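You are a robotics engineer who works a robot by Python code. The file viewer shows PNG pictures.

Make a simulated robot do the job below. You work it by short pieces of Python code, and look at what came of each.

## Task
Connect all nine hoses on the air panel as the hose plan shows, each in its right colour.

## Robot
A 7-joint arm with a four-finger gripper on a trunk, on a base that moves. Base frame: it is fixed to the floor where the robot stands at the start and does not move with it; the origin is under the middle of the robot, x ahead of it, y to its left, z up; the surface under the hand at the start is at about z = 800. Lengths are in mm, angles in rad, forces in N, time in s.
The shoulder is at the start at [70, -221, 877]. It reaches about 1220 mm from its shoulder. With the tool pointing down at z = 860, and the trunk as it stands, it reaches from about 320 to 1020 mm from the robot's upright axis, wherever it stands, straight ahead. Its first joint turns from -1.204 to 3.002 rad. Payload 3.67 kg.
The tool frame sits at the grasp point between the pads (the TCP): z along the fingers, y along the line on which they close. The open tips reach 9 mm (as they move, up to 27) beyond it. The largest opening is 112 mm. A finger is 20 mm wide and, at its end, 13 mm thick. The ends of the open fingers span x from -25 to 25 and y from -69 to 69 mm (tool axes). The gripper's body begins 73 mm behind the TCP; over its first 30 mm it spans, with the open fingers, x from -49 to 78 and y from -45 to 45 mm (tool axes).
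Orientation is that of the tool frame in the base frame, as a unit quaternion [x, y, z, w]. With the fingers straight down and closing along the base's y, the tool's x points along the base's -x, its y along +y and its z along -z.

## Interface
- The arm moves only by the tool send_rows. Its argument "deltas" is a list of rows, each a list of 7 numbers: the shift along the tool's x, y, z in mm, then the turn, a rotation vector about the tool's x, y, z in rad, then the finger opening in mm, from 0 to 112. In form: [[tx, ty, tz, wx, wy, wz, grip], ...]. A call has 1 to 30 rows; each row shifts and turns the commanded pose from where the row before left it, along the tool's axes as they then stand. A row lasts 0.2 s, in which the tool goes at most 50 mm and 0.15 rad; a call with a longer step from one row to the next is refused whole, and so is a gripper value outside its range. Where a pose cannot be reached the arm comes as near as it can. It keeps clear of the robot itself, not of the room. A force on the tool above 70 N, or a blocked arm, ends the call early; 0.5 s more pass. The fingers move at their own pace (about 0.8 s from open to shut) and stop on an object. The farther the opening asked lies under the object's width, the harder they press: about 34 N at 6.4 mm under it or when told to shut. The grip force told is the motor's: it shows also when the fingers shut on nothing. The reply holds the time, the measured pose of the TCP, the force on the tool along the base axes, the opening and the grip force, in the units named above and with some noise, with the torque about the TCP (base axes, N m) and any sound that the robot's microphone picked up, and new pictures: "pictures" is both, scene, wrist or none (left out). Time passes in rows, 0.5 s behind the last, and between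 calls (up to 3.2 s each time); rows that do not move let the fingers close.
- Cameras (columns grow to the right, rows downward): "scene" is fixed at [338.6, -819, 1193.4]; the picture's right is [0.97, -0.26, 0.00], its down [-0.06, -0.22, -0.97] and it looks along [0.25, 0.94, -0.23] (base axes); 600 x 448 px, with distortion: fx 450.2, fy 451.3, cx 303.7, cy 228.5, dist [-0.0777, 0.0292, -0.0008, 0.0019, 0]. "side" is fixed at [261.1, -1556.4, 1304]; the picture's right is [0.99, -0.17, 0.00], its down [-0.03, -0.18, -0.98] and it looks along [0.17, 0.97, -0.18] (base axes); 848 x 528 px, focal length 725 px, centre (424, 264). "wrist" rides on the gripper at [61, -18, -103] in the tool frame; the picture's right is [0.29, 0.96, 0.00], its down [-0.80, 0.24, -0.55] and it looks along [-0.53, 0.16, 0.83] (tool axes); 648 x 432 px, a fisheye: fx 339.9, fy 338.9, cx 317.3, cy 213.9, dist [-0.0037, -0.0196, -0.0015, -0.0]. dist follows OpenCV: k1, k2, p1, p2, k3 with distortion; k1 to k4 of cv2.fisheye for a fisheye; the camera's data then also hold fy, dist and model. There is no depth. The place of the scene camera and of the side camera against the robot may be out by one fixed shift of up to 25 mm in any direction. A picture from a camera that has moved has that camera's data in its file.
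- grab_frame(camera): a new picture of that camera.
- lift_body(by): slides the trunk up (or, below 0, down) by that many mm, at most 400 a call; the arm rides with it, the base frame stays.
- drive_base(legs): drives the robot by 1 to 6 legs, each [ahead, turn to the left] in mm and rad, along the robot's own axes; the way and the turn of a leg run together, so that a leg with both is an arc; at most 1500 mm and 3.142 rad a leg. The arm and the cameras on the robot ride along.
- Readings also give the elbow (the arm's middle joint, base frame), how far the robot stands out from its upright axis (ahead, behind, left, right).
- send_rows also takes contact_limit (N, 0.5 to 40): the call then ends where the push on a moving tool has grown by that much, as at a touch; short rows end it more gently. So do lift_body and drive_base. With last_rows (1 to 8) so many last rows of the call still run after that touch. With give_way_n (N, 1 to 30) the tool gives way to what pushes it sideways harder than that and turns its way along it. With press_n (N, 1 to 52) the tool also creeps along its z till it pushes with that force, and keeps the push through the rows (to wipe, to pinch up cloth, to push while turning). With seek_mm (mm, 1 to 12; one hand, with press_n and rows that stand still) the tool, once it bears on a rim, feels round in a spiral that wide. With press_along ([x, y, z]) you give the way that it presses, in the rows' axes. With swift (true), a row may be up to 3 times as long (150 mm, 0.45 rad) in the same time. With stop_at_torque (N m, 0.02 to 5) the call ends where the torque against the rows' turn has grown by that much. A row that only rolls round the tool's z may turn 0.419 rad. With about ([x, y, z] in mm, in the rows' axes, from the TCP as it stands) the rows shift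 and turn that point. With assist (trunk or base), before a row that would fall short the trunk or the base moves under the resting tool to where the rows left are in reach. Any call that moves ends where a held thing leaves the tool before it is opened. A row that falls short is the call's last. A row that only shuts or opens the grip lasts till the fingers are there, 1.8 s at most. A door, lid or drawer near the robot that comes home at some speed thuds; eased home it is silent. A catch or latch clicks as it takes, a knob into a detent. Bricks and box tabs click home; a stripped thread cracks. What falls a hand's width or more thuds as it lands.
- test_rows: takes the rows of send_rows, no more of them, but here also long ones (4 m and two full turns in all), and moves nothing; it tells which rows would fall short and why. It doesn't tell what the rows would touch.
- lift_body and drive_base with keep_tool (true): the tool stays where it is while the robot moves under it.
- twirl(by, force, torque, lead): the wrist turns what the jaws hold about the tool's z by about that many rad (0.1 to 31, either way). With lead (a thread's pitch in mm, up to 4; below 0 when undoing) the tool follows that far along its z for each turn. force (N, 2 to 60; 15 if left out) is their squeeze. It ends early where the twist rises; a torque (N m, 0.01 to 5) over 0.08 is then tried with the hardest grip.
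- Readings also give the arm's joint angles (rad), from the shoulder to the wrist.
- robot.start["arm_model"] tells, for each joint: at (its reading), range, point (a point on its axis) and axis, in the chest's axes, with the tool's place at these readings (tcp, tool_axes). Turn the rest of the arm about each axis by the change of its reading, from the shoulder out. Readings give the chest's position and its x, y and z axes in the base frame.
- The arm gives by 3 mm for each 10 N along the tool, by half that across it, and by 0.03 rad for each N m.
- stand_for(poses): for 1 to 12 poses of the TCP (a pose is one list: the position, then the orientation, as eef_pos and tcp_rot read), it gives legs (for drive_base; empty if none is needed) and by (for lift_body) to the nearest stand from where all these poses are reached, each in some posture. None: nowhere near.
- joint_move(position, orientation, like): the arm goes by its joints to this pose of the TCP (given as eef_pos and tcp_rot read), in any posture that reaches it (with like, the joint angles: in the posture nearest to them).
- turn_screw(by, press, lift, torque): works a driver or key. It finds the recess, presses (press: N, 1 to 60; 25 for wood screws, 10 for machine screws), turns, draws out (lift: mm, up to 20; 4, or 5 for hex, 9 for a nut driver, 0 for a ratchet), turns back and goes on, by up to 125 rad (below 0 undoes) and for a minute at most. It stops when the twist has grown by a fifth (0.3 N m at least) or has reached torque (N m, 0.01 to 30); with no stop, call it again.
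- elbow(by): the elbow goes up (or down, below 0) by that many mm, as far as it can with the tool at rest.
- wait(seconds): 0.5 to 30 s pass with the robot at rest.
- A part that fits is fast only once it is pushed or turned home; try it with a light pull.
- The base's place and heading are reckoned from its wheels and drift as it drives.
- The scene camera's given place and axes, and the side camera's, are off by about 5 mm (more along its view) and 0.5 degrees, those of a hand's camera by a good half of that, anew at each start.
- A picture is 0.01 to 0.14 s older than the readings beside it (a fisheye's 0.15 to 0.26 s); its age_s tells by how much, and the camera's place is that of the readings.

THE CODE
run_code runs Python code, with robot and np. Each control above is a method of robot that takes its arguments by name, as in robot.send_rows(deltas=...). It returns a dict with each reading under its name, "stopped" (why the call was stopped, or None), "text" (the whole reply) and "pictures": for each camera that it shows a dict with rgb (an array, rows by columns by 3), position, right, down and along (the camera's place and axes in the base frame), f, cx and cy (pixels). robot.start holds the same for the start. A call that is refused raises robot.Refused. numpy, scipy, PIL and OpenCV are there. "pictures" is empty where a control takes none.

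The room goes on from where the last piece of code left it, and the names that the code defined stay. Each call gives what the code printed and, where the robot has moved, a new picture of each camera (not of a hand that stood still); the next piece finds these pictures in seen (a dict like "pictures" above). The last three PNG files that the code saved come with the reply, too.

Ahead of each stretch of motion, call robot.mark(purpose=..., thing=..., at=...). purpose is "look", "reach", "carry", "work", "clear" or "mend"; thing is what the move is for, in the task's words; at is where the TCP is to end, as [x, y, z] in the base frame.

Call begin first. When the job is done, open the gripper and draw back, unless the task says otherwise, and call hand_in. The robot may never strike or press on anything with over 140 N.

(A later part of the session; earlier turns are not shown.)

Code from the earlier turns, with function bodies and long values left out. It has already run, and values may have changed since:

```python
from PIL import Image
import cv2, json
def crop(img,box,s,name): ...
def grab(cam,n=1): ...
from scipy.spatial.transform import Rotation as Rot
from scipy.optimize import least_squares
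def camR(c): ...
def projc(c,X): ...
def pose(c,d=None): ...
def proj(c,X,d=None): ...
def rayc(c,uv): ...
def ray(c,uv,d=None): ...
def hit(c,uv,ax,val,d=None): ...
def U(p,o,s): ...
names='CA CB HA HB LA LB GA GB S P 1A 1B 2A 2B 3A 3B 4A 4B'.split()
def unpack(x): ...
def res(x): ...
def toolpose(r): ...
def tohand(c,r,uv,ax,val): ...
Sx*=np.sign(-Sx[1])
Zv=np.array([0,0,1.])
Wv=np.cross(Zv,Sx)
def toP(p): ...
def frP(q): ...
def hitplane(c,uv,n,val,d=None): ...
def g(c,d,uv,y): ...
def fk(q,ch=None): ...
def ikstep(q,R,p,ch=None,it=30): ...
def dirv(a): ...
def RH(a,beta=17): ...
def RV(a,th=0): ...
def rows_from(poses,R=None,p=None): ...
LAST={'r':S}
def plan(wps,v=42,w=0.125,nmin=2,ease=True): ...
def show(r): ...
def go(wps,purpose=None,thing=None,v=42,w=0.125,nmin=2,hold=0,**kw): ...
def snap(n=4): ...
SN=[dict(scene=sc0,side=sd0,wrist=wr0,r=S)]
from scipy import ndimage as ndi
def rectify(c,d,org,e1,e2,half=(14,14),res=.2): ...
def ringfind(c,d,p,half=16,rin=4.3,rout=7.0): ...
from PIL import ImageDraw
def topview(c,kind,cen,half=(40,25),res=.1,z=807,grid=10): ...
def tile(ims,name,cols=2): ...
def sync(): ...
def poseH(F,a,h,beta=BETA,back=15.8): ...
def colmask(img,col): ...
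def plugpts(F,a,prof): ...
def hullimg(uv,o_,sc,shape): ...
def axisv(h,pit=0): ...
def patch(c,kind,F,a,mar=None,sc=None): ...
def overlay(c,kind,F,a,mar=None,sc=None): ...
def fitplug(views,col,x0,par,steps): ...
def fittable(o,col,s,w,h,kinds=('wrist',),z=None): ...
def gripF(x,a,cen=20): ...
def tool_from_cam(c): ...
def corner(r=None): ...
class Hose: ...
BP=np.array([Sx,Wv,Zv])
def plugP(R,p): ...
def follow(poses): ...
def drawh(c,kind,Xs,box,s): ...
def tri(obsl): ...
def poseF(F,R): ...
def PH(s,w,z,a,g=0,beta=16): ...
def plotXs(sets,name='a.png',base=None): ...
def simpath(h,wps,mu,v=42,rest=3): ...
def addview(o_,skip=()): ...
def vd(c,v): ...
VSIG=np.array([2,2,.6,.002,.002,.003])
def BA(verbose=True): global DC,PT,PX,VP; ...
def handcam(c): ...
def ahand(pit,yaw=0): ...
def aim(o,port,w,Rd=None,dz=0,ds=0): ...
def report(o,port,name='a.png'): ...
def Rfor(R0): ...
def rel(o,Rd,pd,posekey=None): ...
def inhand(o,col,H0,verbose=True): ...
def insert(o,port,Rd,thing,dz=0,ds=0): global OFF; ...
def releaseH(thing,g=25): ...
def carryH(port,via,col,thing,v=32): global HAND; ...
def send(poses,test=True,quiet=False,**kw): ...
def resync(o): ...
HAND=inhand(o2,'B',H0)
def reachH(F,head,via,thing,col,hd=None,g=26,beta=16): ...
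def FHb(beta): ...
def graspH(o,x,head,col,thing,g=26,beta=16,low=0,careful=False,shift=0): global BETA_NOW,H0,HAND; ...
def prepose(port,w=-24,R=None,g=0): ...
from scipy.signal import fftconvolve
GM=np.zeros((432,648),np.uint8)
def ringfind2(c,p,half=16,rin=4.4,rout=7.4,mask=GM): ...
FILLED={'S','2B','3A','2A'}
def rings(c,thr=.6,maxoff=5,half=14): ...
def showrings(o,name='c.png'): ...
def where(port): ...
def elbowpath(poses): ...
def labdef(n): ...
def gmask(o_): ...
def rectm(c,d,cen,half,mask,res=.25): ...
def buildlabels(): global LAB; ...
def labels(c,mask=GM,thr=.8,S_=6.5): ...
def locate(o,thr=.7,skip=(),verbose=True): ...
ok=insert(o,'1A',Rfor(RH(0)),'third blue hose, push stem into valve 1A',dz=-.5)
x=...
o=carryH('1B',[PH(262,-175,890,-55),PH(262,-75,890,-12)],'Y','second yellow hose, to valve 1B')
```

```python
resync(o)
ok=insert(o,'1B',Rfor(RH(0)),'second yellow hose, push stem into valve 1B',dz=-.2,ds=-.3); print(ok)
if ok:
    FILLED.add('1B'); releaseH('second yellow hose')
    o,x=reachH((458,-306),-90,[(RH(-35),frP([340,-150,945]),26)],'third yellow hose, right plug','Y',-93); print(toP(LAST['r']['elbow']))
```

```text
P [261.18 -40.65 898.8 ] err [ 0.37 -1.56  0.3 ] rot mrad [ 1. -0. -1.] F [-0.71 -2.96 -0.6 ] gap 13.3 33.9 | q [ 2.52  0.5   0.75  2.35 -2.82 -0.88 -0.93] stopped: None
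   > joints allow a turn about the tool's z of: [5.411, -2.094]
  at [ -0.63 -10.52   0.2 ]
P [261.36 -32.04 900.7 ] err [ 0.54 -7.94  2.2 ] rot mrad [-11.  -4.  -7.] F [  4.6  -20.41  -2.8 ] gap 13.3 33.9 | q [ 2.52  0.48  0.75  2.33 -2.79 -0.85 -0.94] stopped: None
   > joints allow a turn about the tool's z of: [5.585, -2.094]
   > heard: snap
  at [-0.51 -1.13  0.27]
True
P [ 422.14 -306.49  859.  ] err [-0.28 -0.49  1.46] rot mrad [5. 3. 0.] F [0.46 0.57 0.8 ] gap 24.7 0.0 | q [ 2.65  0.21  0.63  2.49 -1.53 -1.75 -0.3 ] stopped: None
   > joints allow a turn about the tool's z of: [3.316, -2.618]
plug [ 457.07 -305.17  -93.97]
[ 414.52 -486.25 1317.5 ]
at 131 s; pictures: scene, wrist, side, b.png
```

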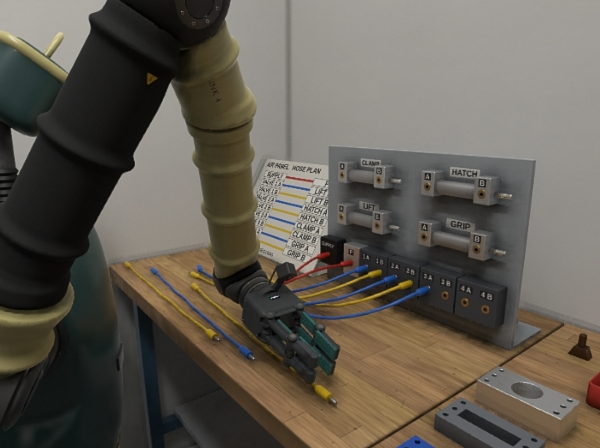

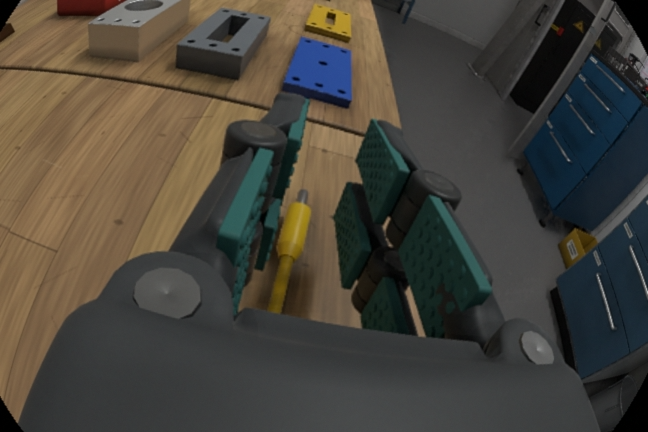

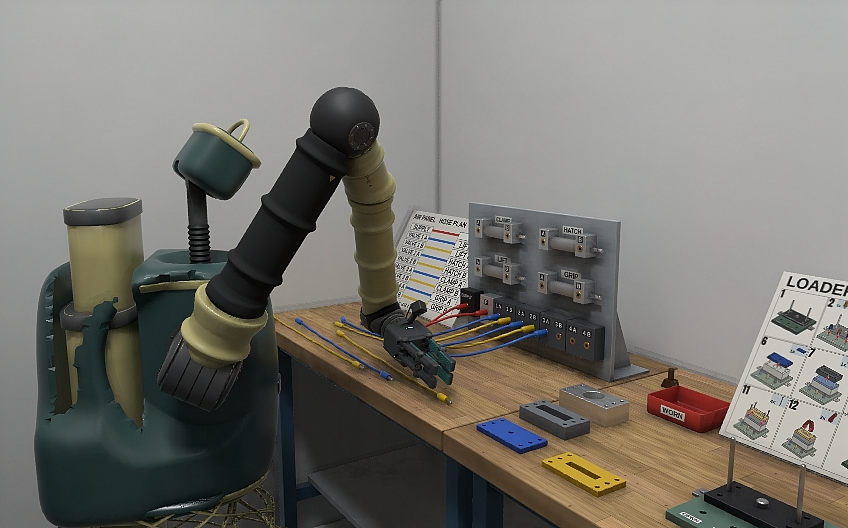

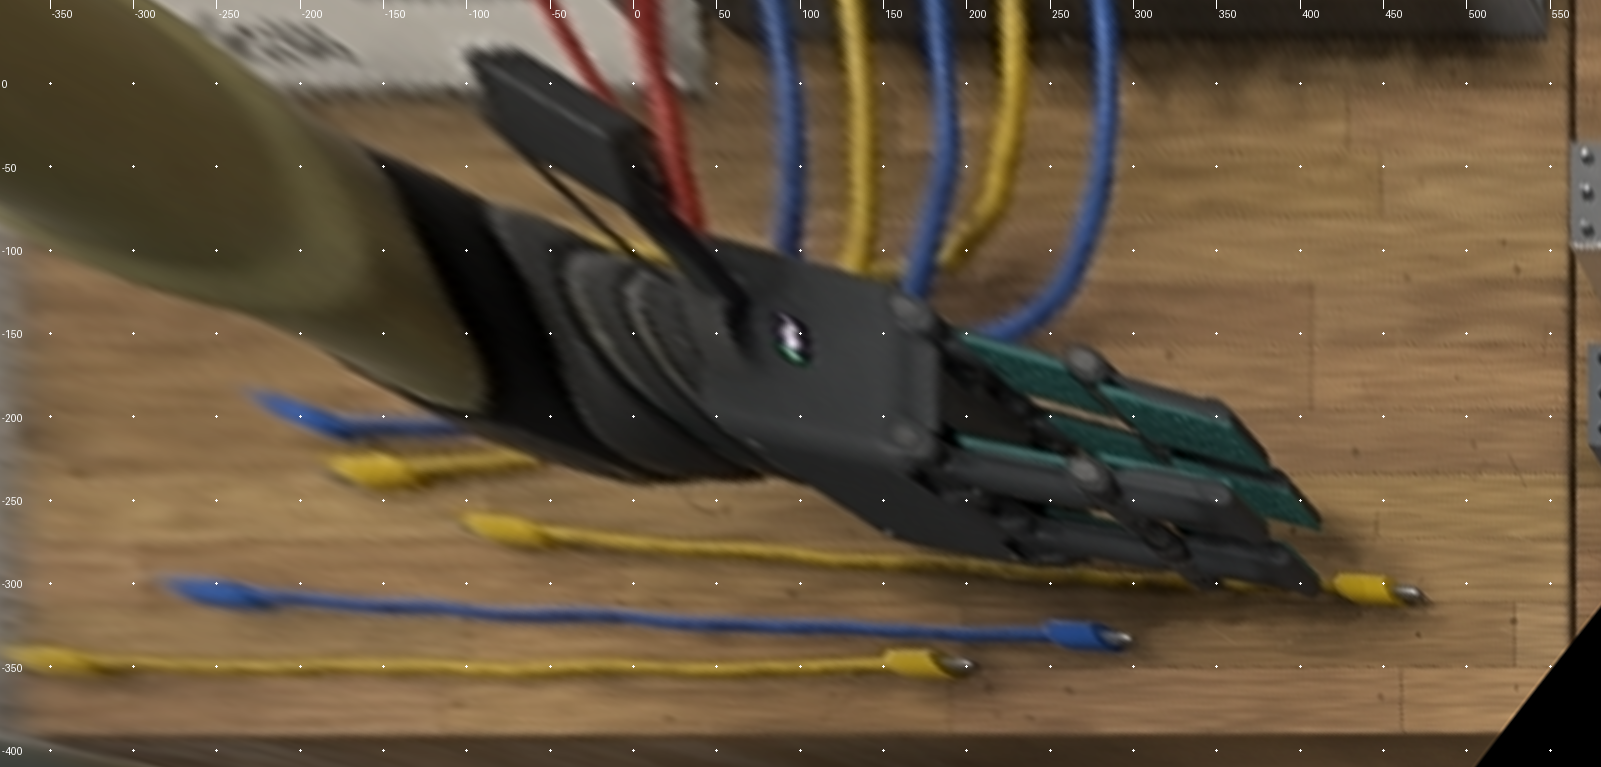

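```python
og=graspH(o,x,-94,'Y','third yellow hose, right plug',g=24.7,careful=False)
OFF=np.array([1,0,-.5])
o=carryH('3B',[PH(445,-190,880,-75),PH(430,-70,890,-30)],'Y','third yellow hose, to valve 3B',v=36); print(toP(LAST['r']['elbow']))
```

```text
delta [  0.57   2.94 -27.52]
P [ 422.61 -304.62  830.3 ] err [-0.38 -1.56  0.28] rot mrad [4. 1. 2.] F [-0.04  0.67  1.1 ] gap 12.9 34.3 | q [ 2.62  0.12  0.57  2.45 -1.47 -1.69 -0.24] stopped: None
   > mean force: [0.21, -0.31, 0.51]
   > joints allow a turn about the tool's z of: [3.316, -2.793]
dz -0.49
in hand raw axial, yaw -1.23 5.0
P [426.61 -56.75 899.4 ] err [ 1.88 -1.49  0.01] rot mrad [-1. -5. -4.] F [ 0.09 -0.04  0.2 ] gap 12.9 33.7 | q [ 2.5   0.91  0.67  2.29 -2.85 -0.6  -1.29] stopped: None
   > joints allow a turn about the tool's z of: [5.411, -1.745]
locate rings ['GB', '4B'] labels ['1A', '1B', '2A', '2B', '3A', '3B', '4A', '4B'] off [ 0.39  0.09 -1.1 ] [-1.47  0.15  1.52] cost 2.9
in hand raw axial, yaw -0.43 2.93
plug-port [  0.46 -24.7   -1.47] axis deg [-1.75 -0.34]
[ 681.9 -644.7 1131.7]
at 137 s; pictures: scene, wrist, side, c.png, a.png
```

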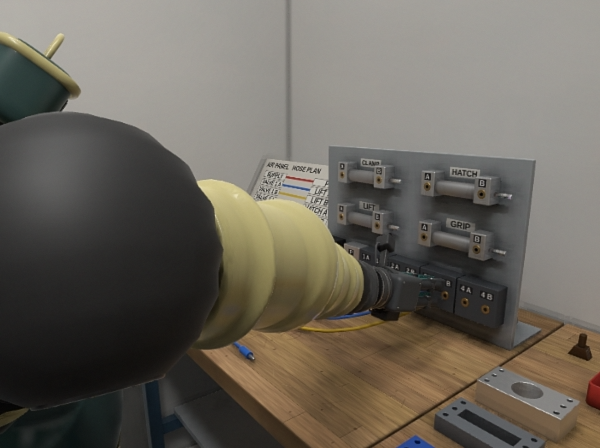

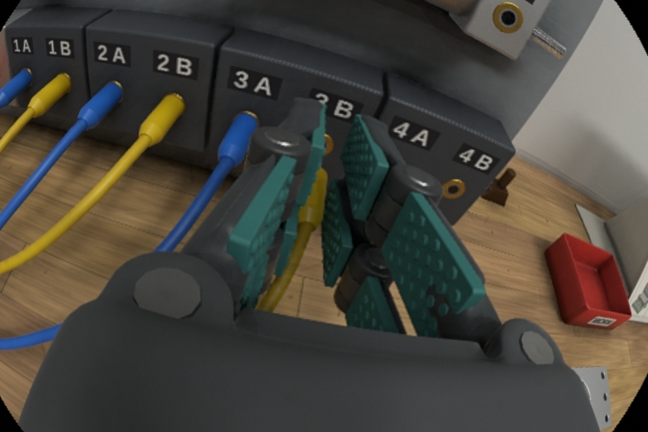

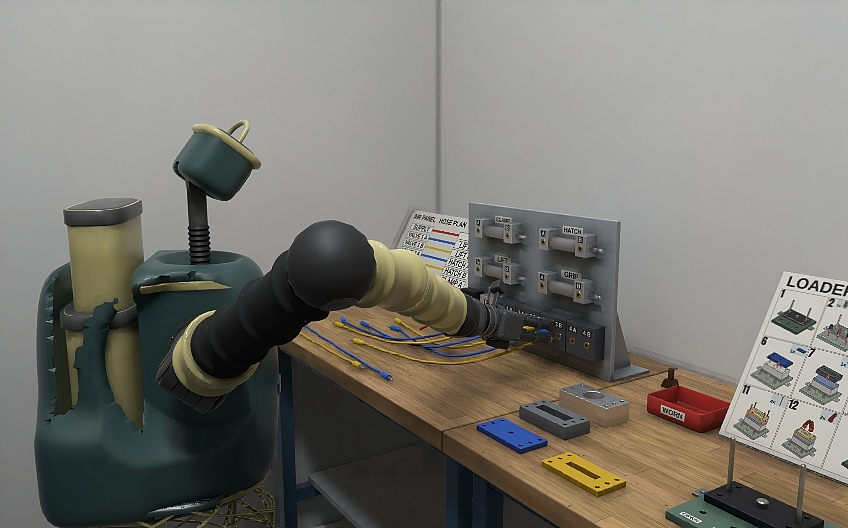

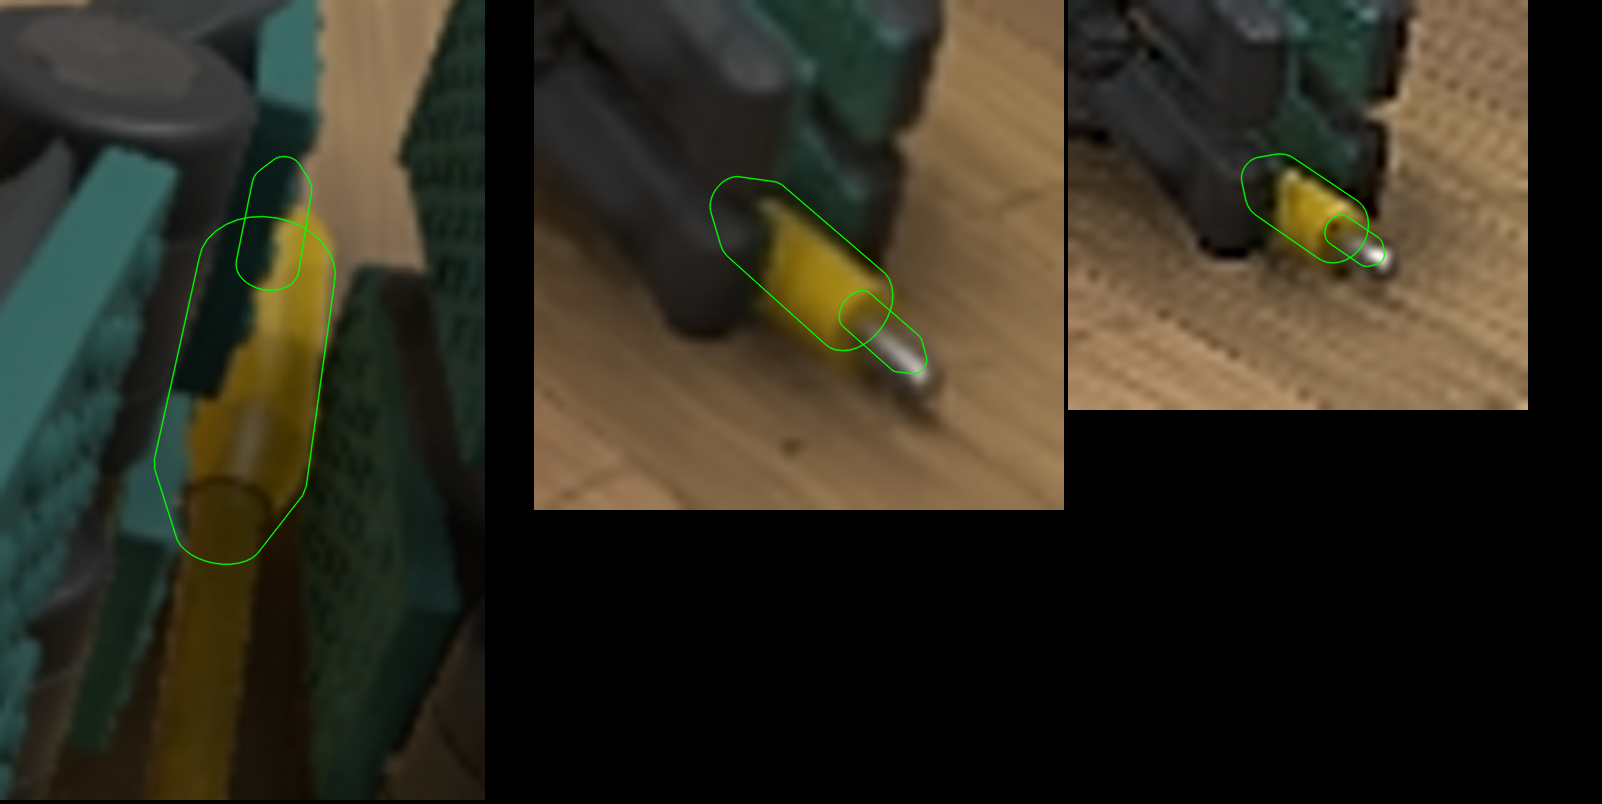

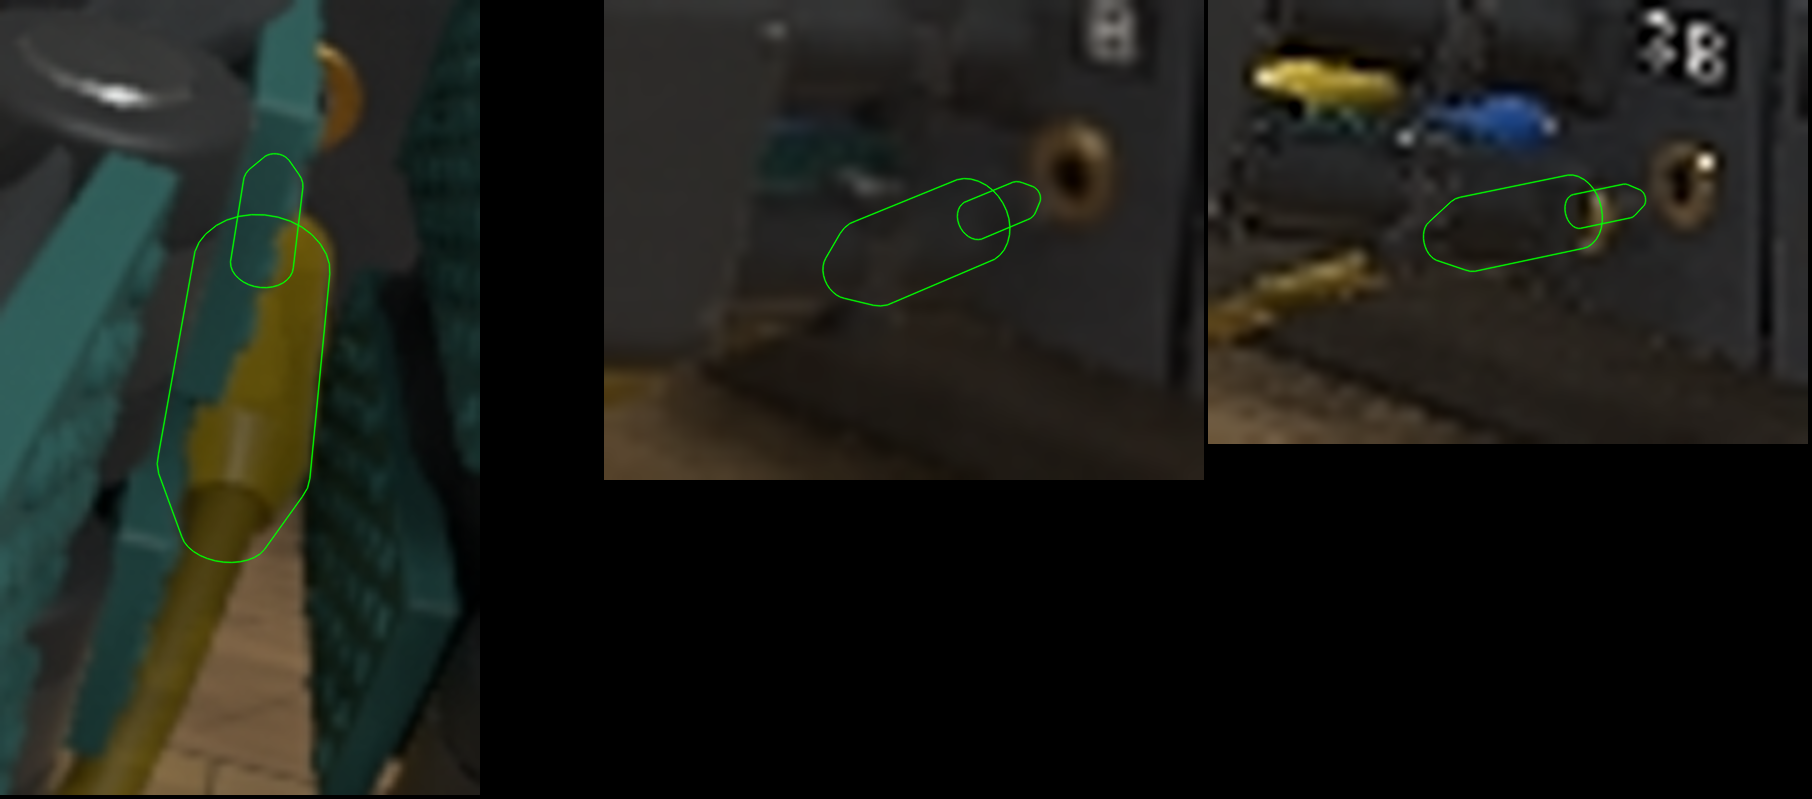

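```python
def tweak(ax=0,yaw=None):
    global HAND
    a0=HAND['a']*[1,0,1]; a0/=np.linalg.norm(a0); c_=HAND['F']-20*HAND['a']+a0*ax
    a=HAND['a'] if yaw is None else a0*np.cos(np.radians(yaw))+np.array([0,1.,0])*np.sin(np.radians(yaw))
    HAND=dict(F=c_+20*a,a=a)
tweak(.9,1.5); resync(o)
ok=insert(o,'3B',Rfor(RH(0)),'third yellow hose, push stem into valve 3B',dz=-.3); print(ok)
if ok:
    FILLED.add('3B'); releaseH('third yellow hose')
    o,x=reachH((287,-333),-93,[(RH(-50),frP([370,-135,945]),26)],'fourth blue hose, right plug','B',-92); print(toP(LAST['r']['elbow']))
```

```text
P [425.92 -40.93 900.4 ] err [ 0.32 -0.96  1.81] rot mrad [-5.  2.  0.] F [-0.16 -2.43 -3.  ] gap 12.9 34.3 | q [ 2.41  0.93  0.79  2.26 -2.78 -0.63 -1.39] stopped: None
   > joints allow a turn about the tool's z of: [5.411, -1.745]
  at [ 0.4  -9.71  0.19]
P [426.46 -33.01 901.3 ] err [ 0.85 -8.04  2.71] rot mrad [-10.   3.   0.] F [ -0.04 -20.62  -0.7 ] gap 12.9 34.1 | q [ 2.37  0.93  0.83  2.24 -2.74 -0.63 -1.44] stopped: None
   > joints allow a turn about the tool's z of: [5.411, -1.745]
   > heard: snap
  at [ 0.34 -0.6   0.21]
True
P [ 251.18 -330.4   859.5 ] err [-0.29  0.74  1.96] rot mrad [ 1.  3. -6.] F [ 0.4  -1.36 -0.3 ] gap 24.7 0.1 | q [ 2.67 -0.07  0.95  2.41 -1.07 -1.77 -0.16] stopped: None
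   > joints allow a turn about the tool's z of: [1.222, -2.967]
plug [ 286.38 -332.24  -91.83]
[ 265.23 -438.98 1328.1 ]
at 146 s; pictures: scene, wrist, side, b.png
```

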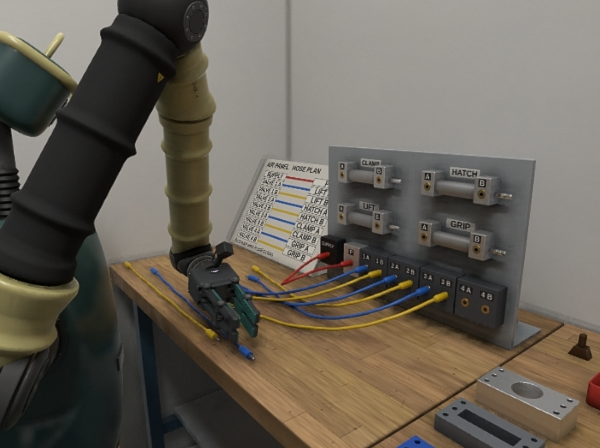

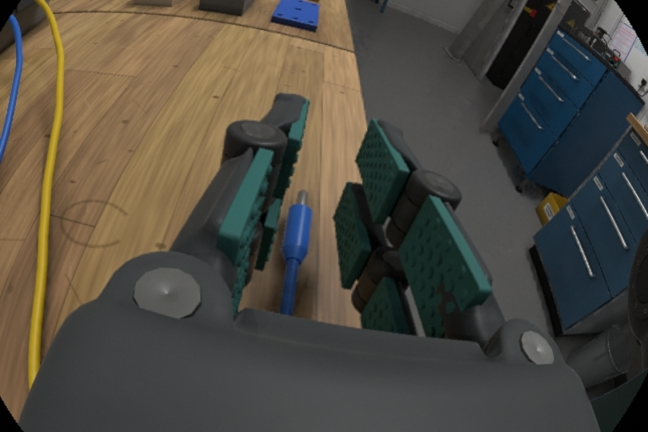

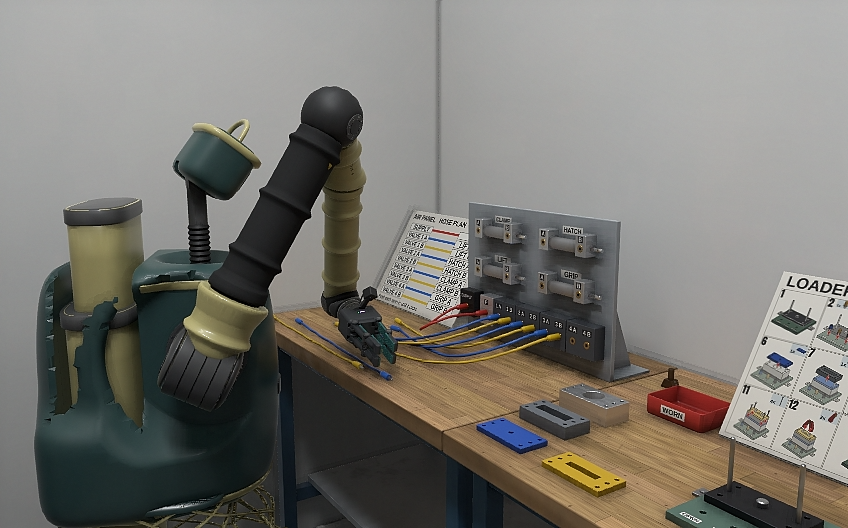

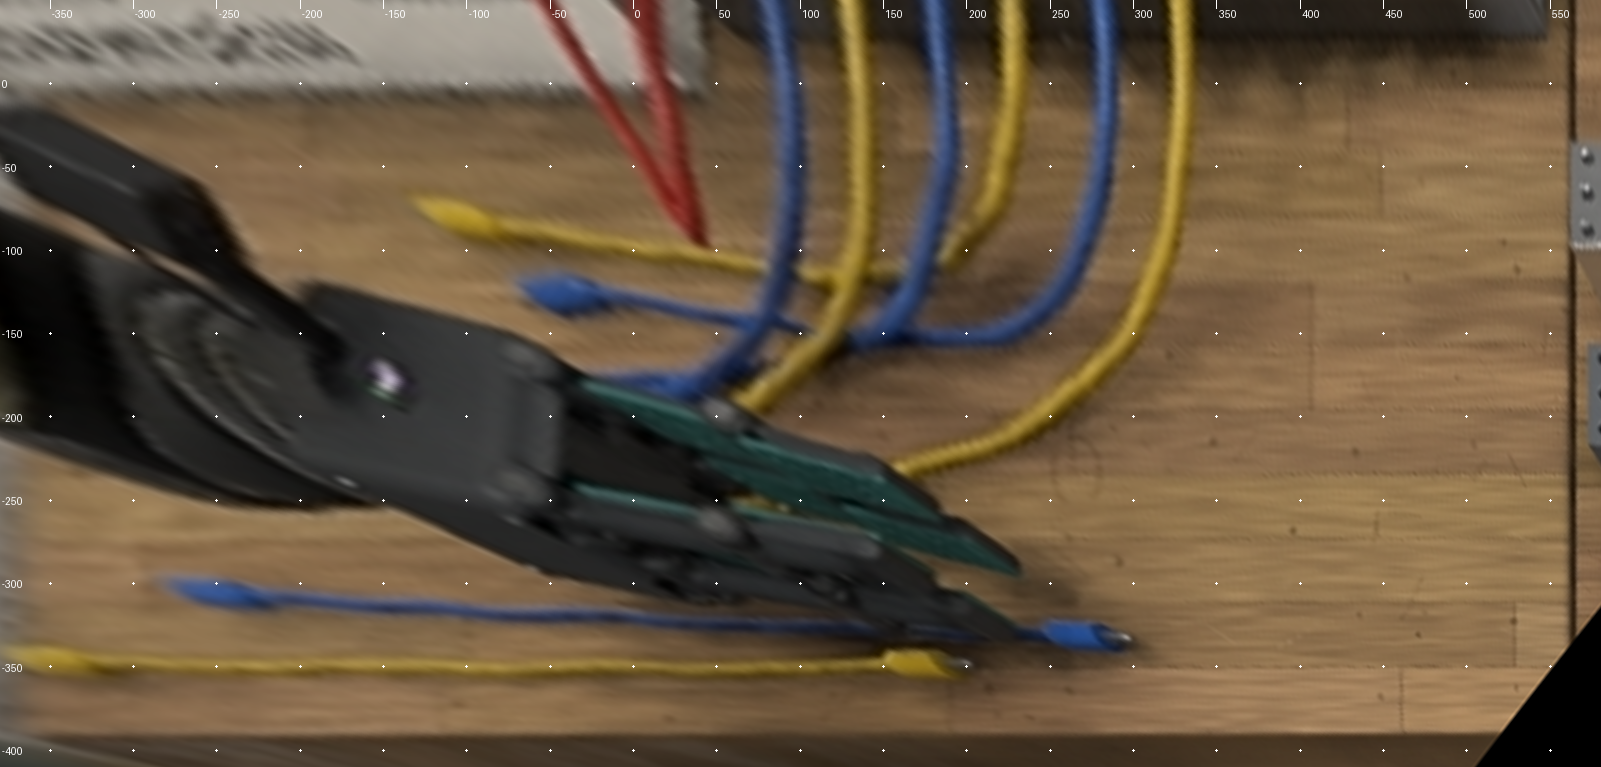

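```python
og=graspH(o,x,-93,'B','fourth blue hose, right plug',g=24.7,careful=False)
OFF=np.array([1,0,-1.])
o=carryH('4A',[PH(385,-235,875,-80),PH(458,-90,890,-38)],'B','fourth blue hose, to valve 4A',v=38); print(toP(LAST['r']['elbow']))
```

```text
delta [ -0.54  -0.2  -27.27]
P [ 251.16 -330.93  831.8 ] err [0.24 0.41 1.53] rot mrad [ 9.  2. -6.] F [-1.23 -0.35  1.2 ] gap 12.8 34.3 | q [ 2.63 -0.12  0.92  2.42 -1.08 -1.73 -0.09] stopped: None
   > mean force: [0.44, -0.28, 0.18]
   > joints allow a turn about the tool's z of: [0.873, -2.967]
dz -0.98
in hand raw axial, yaw -1.63 3.21
P [466.28 -55.64 900.3 ] err [-0.56 -0.83  0.7 ] rot mrad [-5. -1.  1.] F [ 0.54 -0.01 -0.4 ] gap 12.8 33.6 | q [ 2.52  0.95  0.63  2.25 -2.84 -0.55 -1.33] stopped: None
   > joints allow a turn about the tool's z of: [5.411, -1.571]
locate rings ['4A'] labels ['1B', '2A', '2B', '3A', '3B', '4A', '4B'] off [-0.72  0.03  0.06] [ 0.09  0.81 -0.09] cost 2.1
in hand raw axial, yaw -0.73 3.43
plug-port [ -1.56 -24.57   0.13] axis deg [ 0.08 -0.42]
[ 690.99 -663.75 1123.2 ]
at 153 s; pictures: scene, wrist, side, c.png, a.png
```

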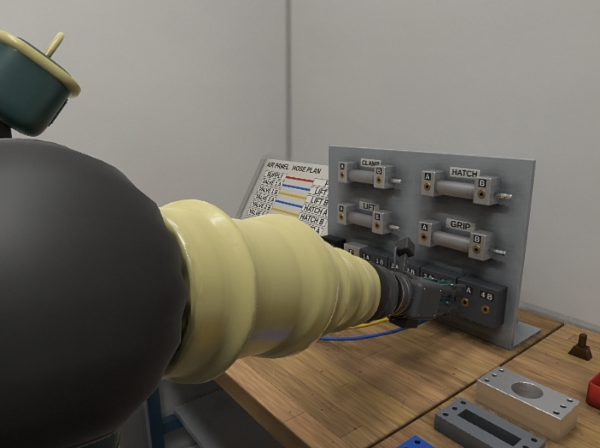

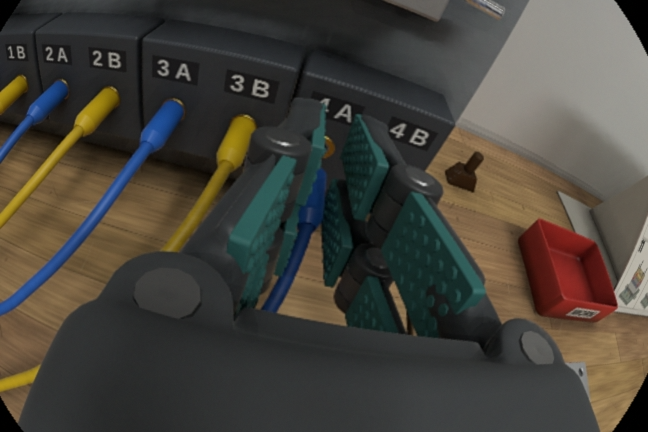

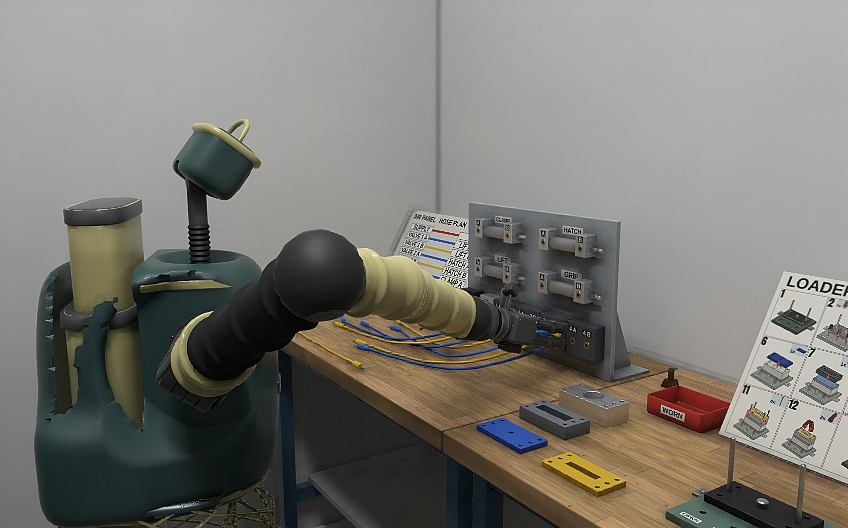

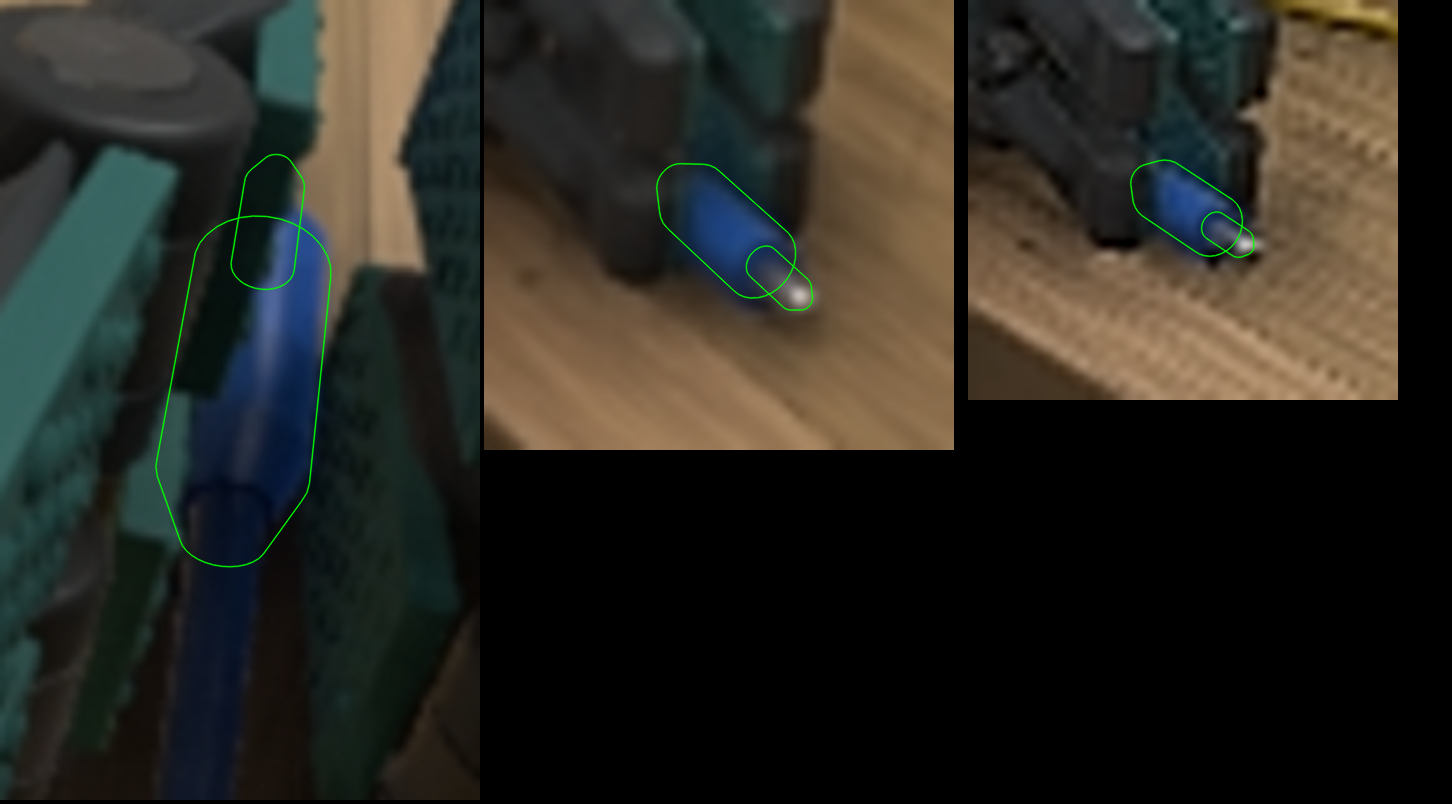

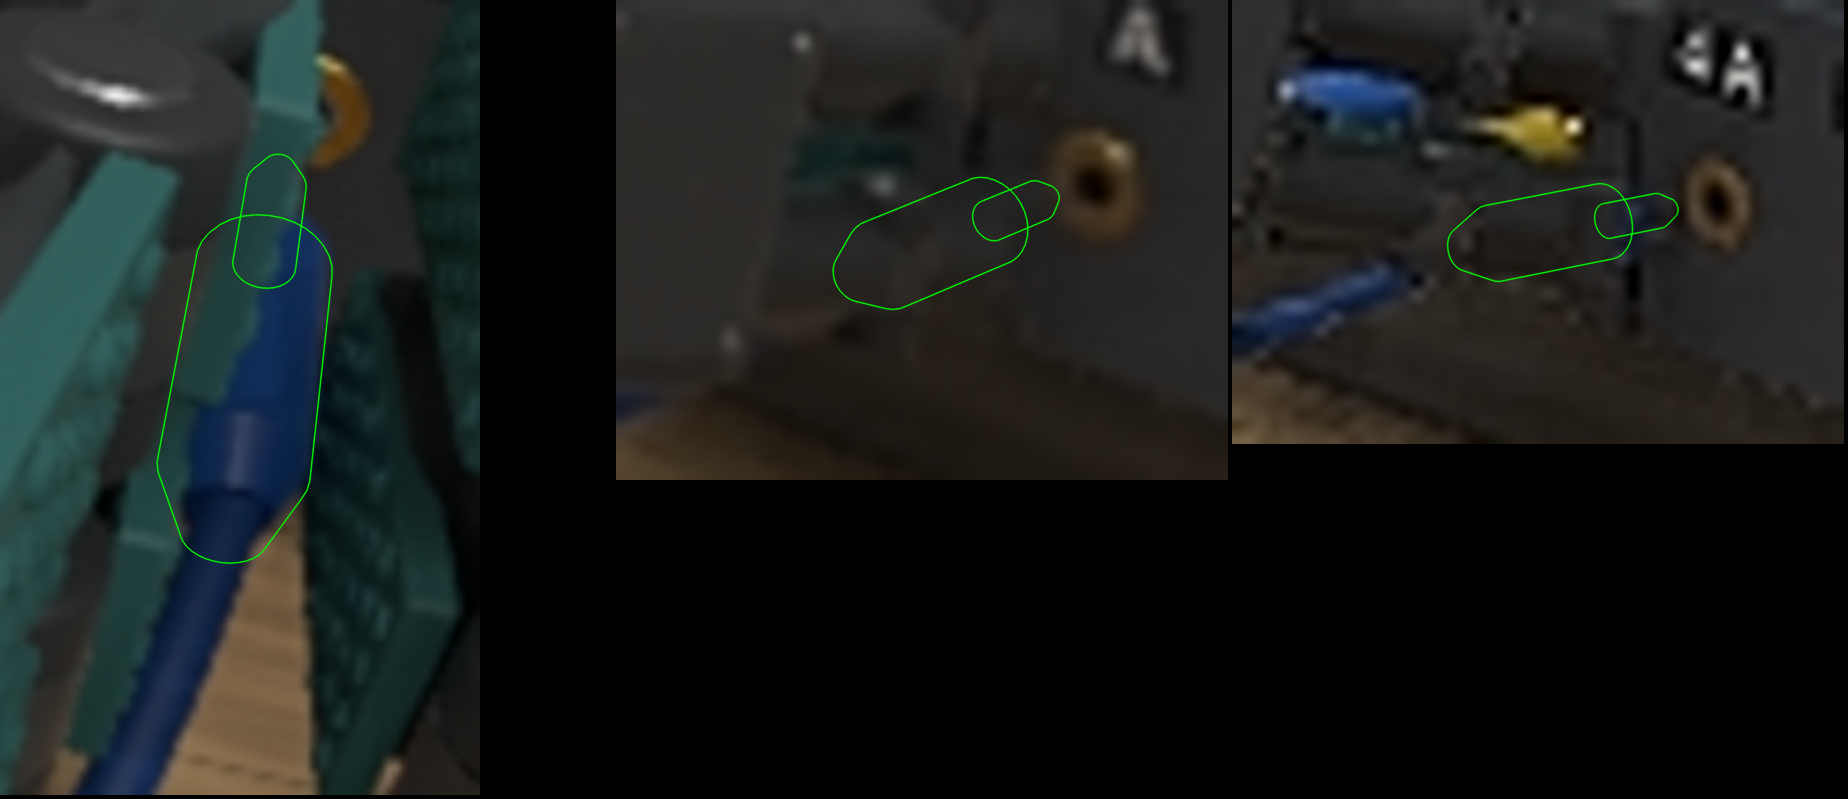

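```python
tweak(.5); resync(o)
ok=insert(o,'4A',Rfor(RH(0)),'fourth blue hose, push stem into valve 4A',dz=-.3); print(ok)
if ok:
    FILLED.add('4A'); releaseH('fourth blue hose')
    o,x=reachH((192,-349),-92,[(RH(-50),frP([370,-140,945]),26)],'fourth yellow hose, right plug','Y',-89); print(toP(LAST['r']['elbow']))
```

```text
P [468.9  -39.48 900.3 ] err [ 0.98 -0.27  2.  ] rot mrad [-1. -8. -1.] F [ 4.33 -5.42  2.1 ] gap 12.8 34.1 | q [ 2.38  1.    0.81  2.22 -2.74 -0.58 -1.51] stopped: None
   > joints allow a turn about the tool's z of: [5.411, -1.571]
  at [ 0.45 -8.88  0.81]
P [467.37 -33.84 900.2 ] err [ 0.31 -1.43  0.21] rot mrad [-9. -5. -3.] F [ 1.02 -4.78  0.7 ] gap 12.8 33.8 | q [ 2.38  0.99  0.8   2.21 -2.73 -0.57 -1.51] stopped: stopped in row 6: the force on the tool changed by as much as was asked; the commanded pose now lies on the row's line, as far along as the tool got
   > joints allow a turn about the tool's z of: [5.411, -1.571]
   > heard: snap
   > stopped in row 6: the force on the tool changed by as much as was asked; the commanded pose now lies on the row's line, as far along as the tool got
  at [-0.15 -1.4   0.49]
True
P [ 158.   -347.29  854.3 ] err [ 1.57  0.47 -3.24] rot mrad [ 1. -7.  5.] F [-0.35 -0.07  0.3 ] gap 25.0 0.1 | q [ 2.69 -0.22  1.12  2.34 -0.9  -1.79 -0.1 ] stopped: None
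   > joints allow a turn about the tool's z of: [0.175, -2.967]
plug [ 190.11 -348.37  -90.13]
[ 190.71 -425.44 1321.9 ]
at 162 s; pictures: scene, wrist, side, b.png
```

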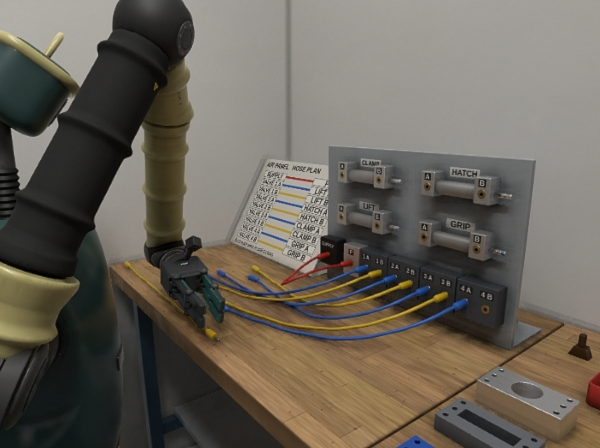

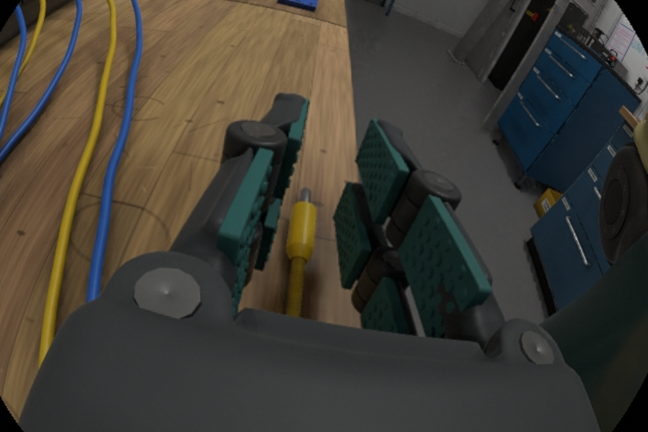

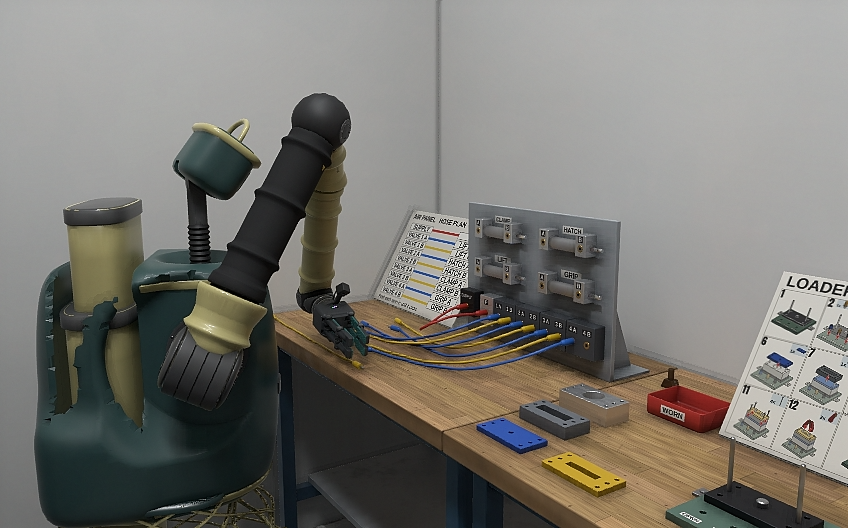

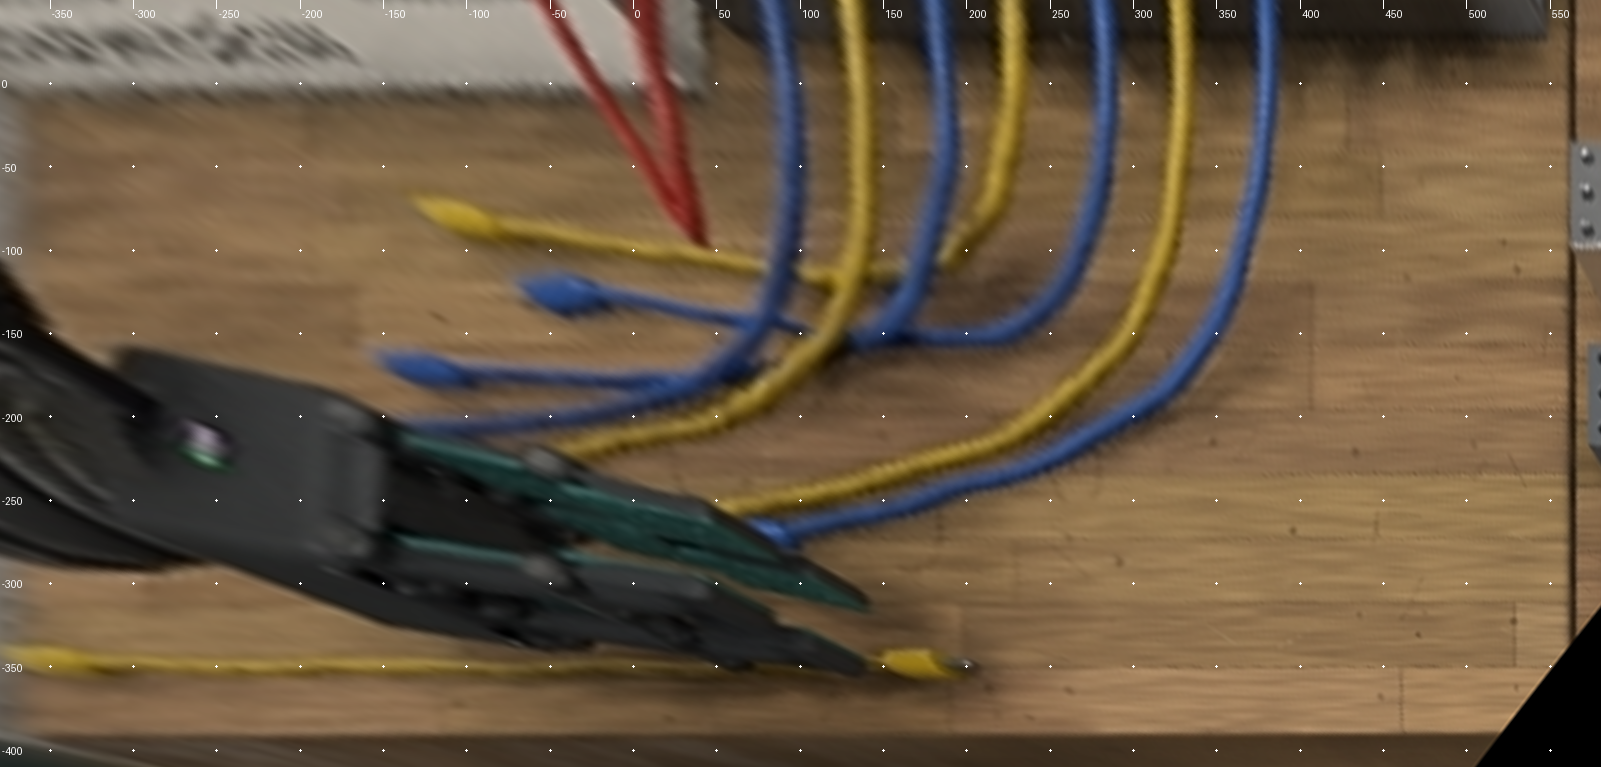

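```python
og=graspH(o,x,-91,'Y','fourth yellow hose, right plug',g=25,careful=False)
OFF=np.array([0,0,0.])
o=carryH('4B',[PH(430,-305,862,-98),PH(505,-190,880,-76),PH(510,-80,888,-35)],'Y','fourth yellow hose, to valve 4B',v=40); print(toP(LAST['r']['elbow']))
```

```text
delta [ -2.78  -1.91 -21.22]
P [ 154.78 -347.99  833.1 ] err [ 1.12  1.67 -3.21] rot mrad [ 6. -4.  1.] F [-0.85  0.04  0.6 ] gap 12.8 33.5 | q [ 2.6  -0.23  1.13  2.35 -0.92 -1.81 -0.02] stopped: None
   > mean force: [-0.02, 0.07, -0.02]
   > joints allow a turn about the tool's z of: [0.0, -3.142]
dz 1.26
in hand raw axial, yaw -1.28 2.6
P [507.01 -57.68 899.5 ] err [-0.62 -2.59 -0.45] rot mrad [-9. -7. -0.] F [-0.57  0.46 -0.5 ] gap 12.8 33.6 | q [ 2.58  0.97  0.55  2.21 -2.87 -0.48 -1.33] stopped: None
   > joints allow a turn about the tool's z of: [5.236, -1.571]
locate rings [] labels ['2A', '2B', '3A', '3B', '4A', '4B'] off [ 0.07 -0.11  0.05] [0.08 0.13 0.3 ] cost 0.1
in hand raw axial, yaw -1.57 1.0
plug-port [ -0.4  -26.23  -1.65] axis deg [-1.62 -0.56]
[ 690.71 -682.09 1121.4 ]
at 170 s; pictures: scene, wrist, side, c.png, a.png
```

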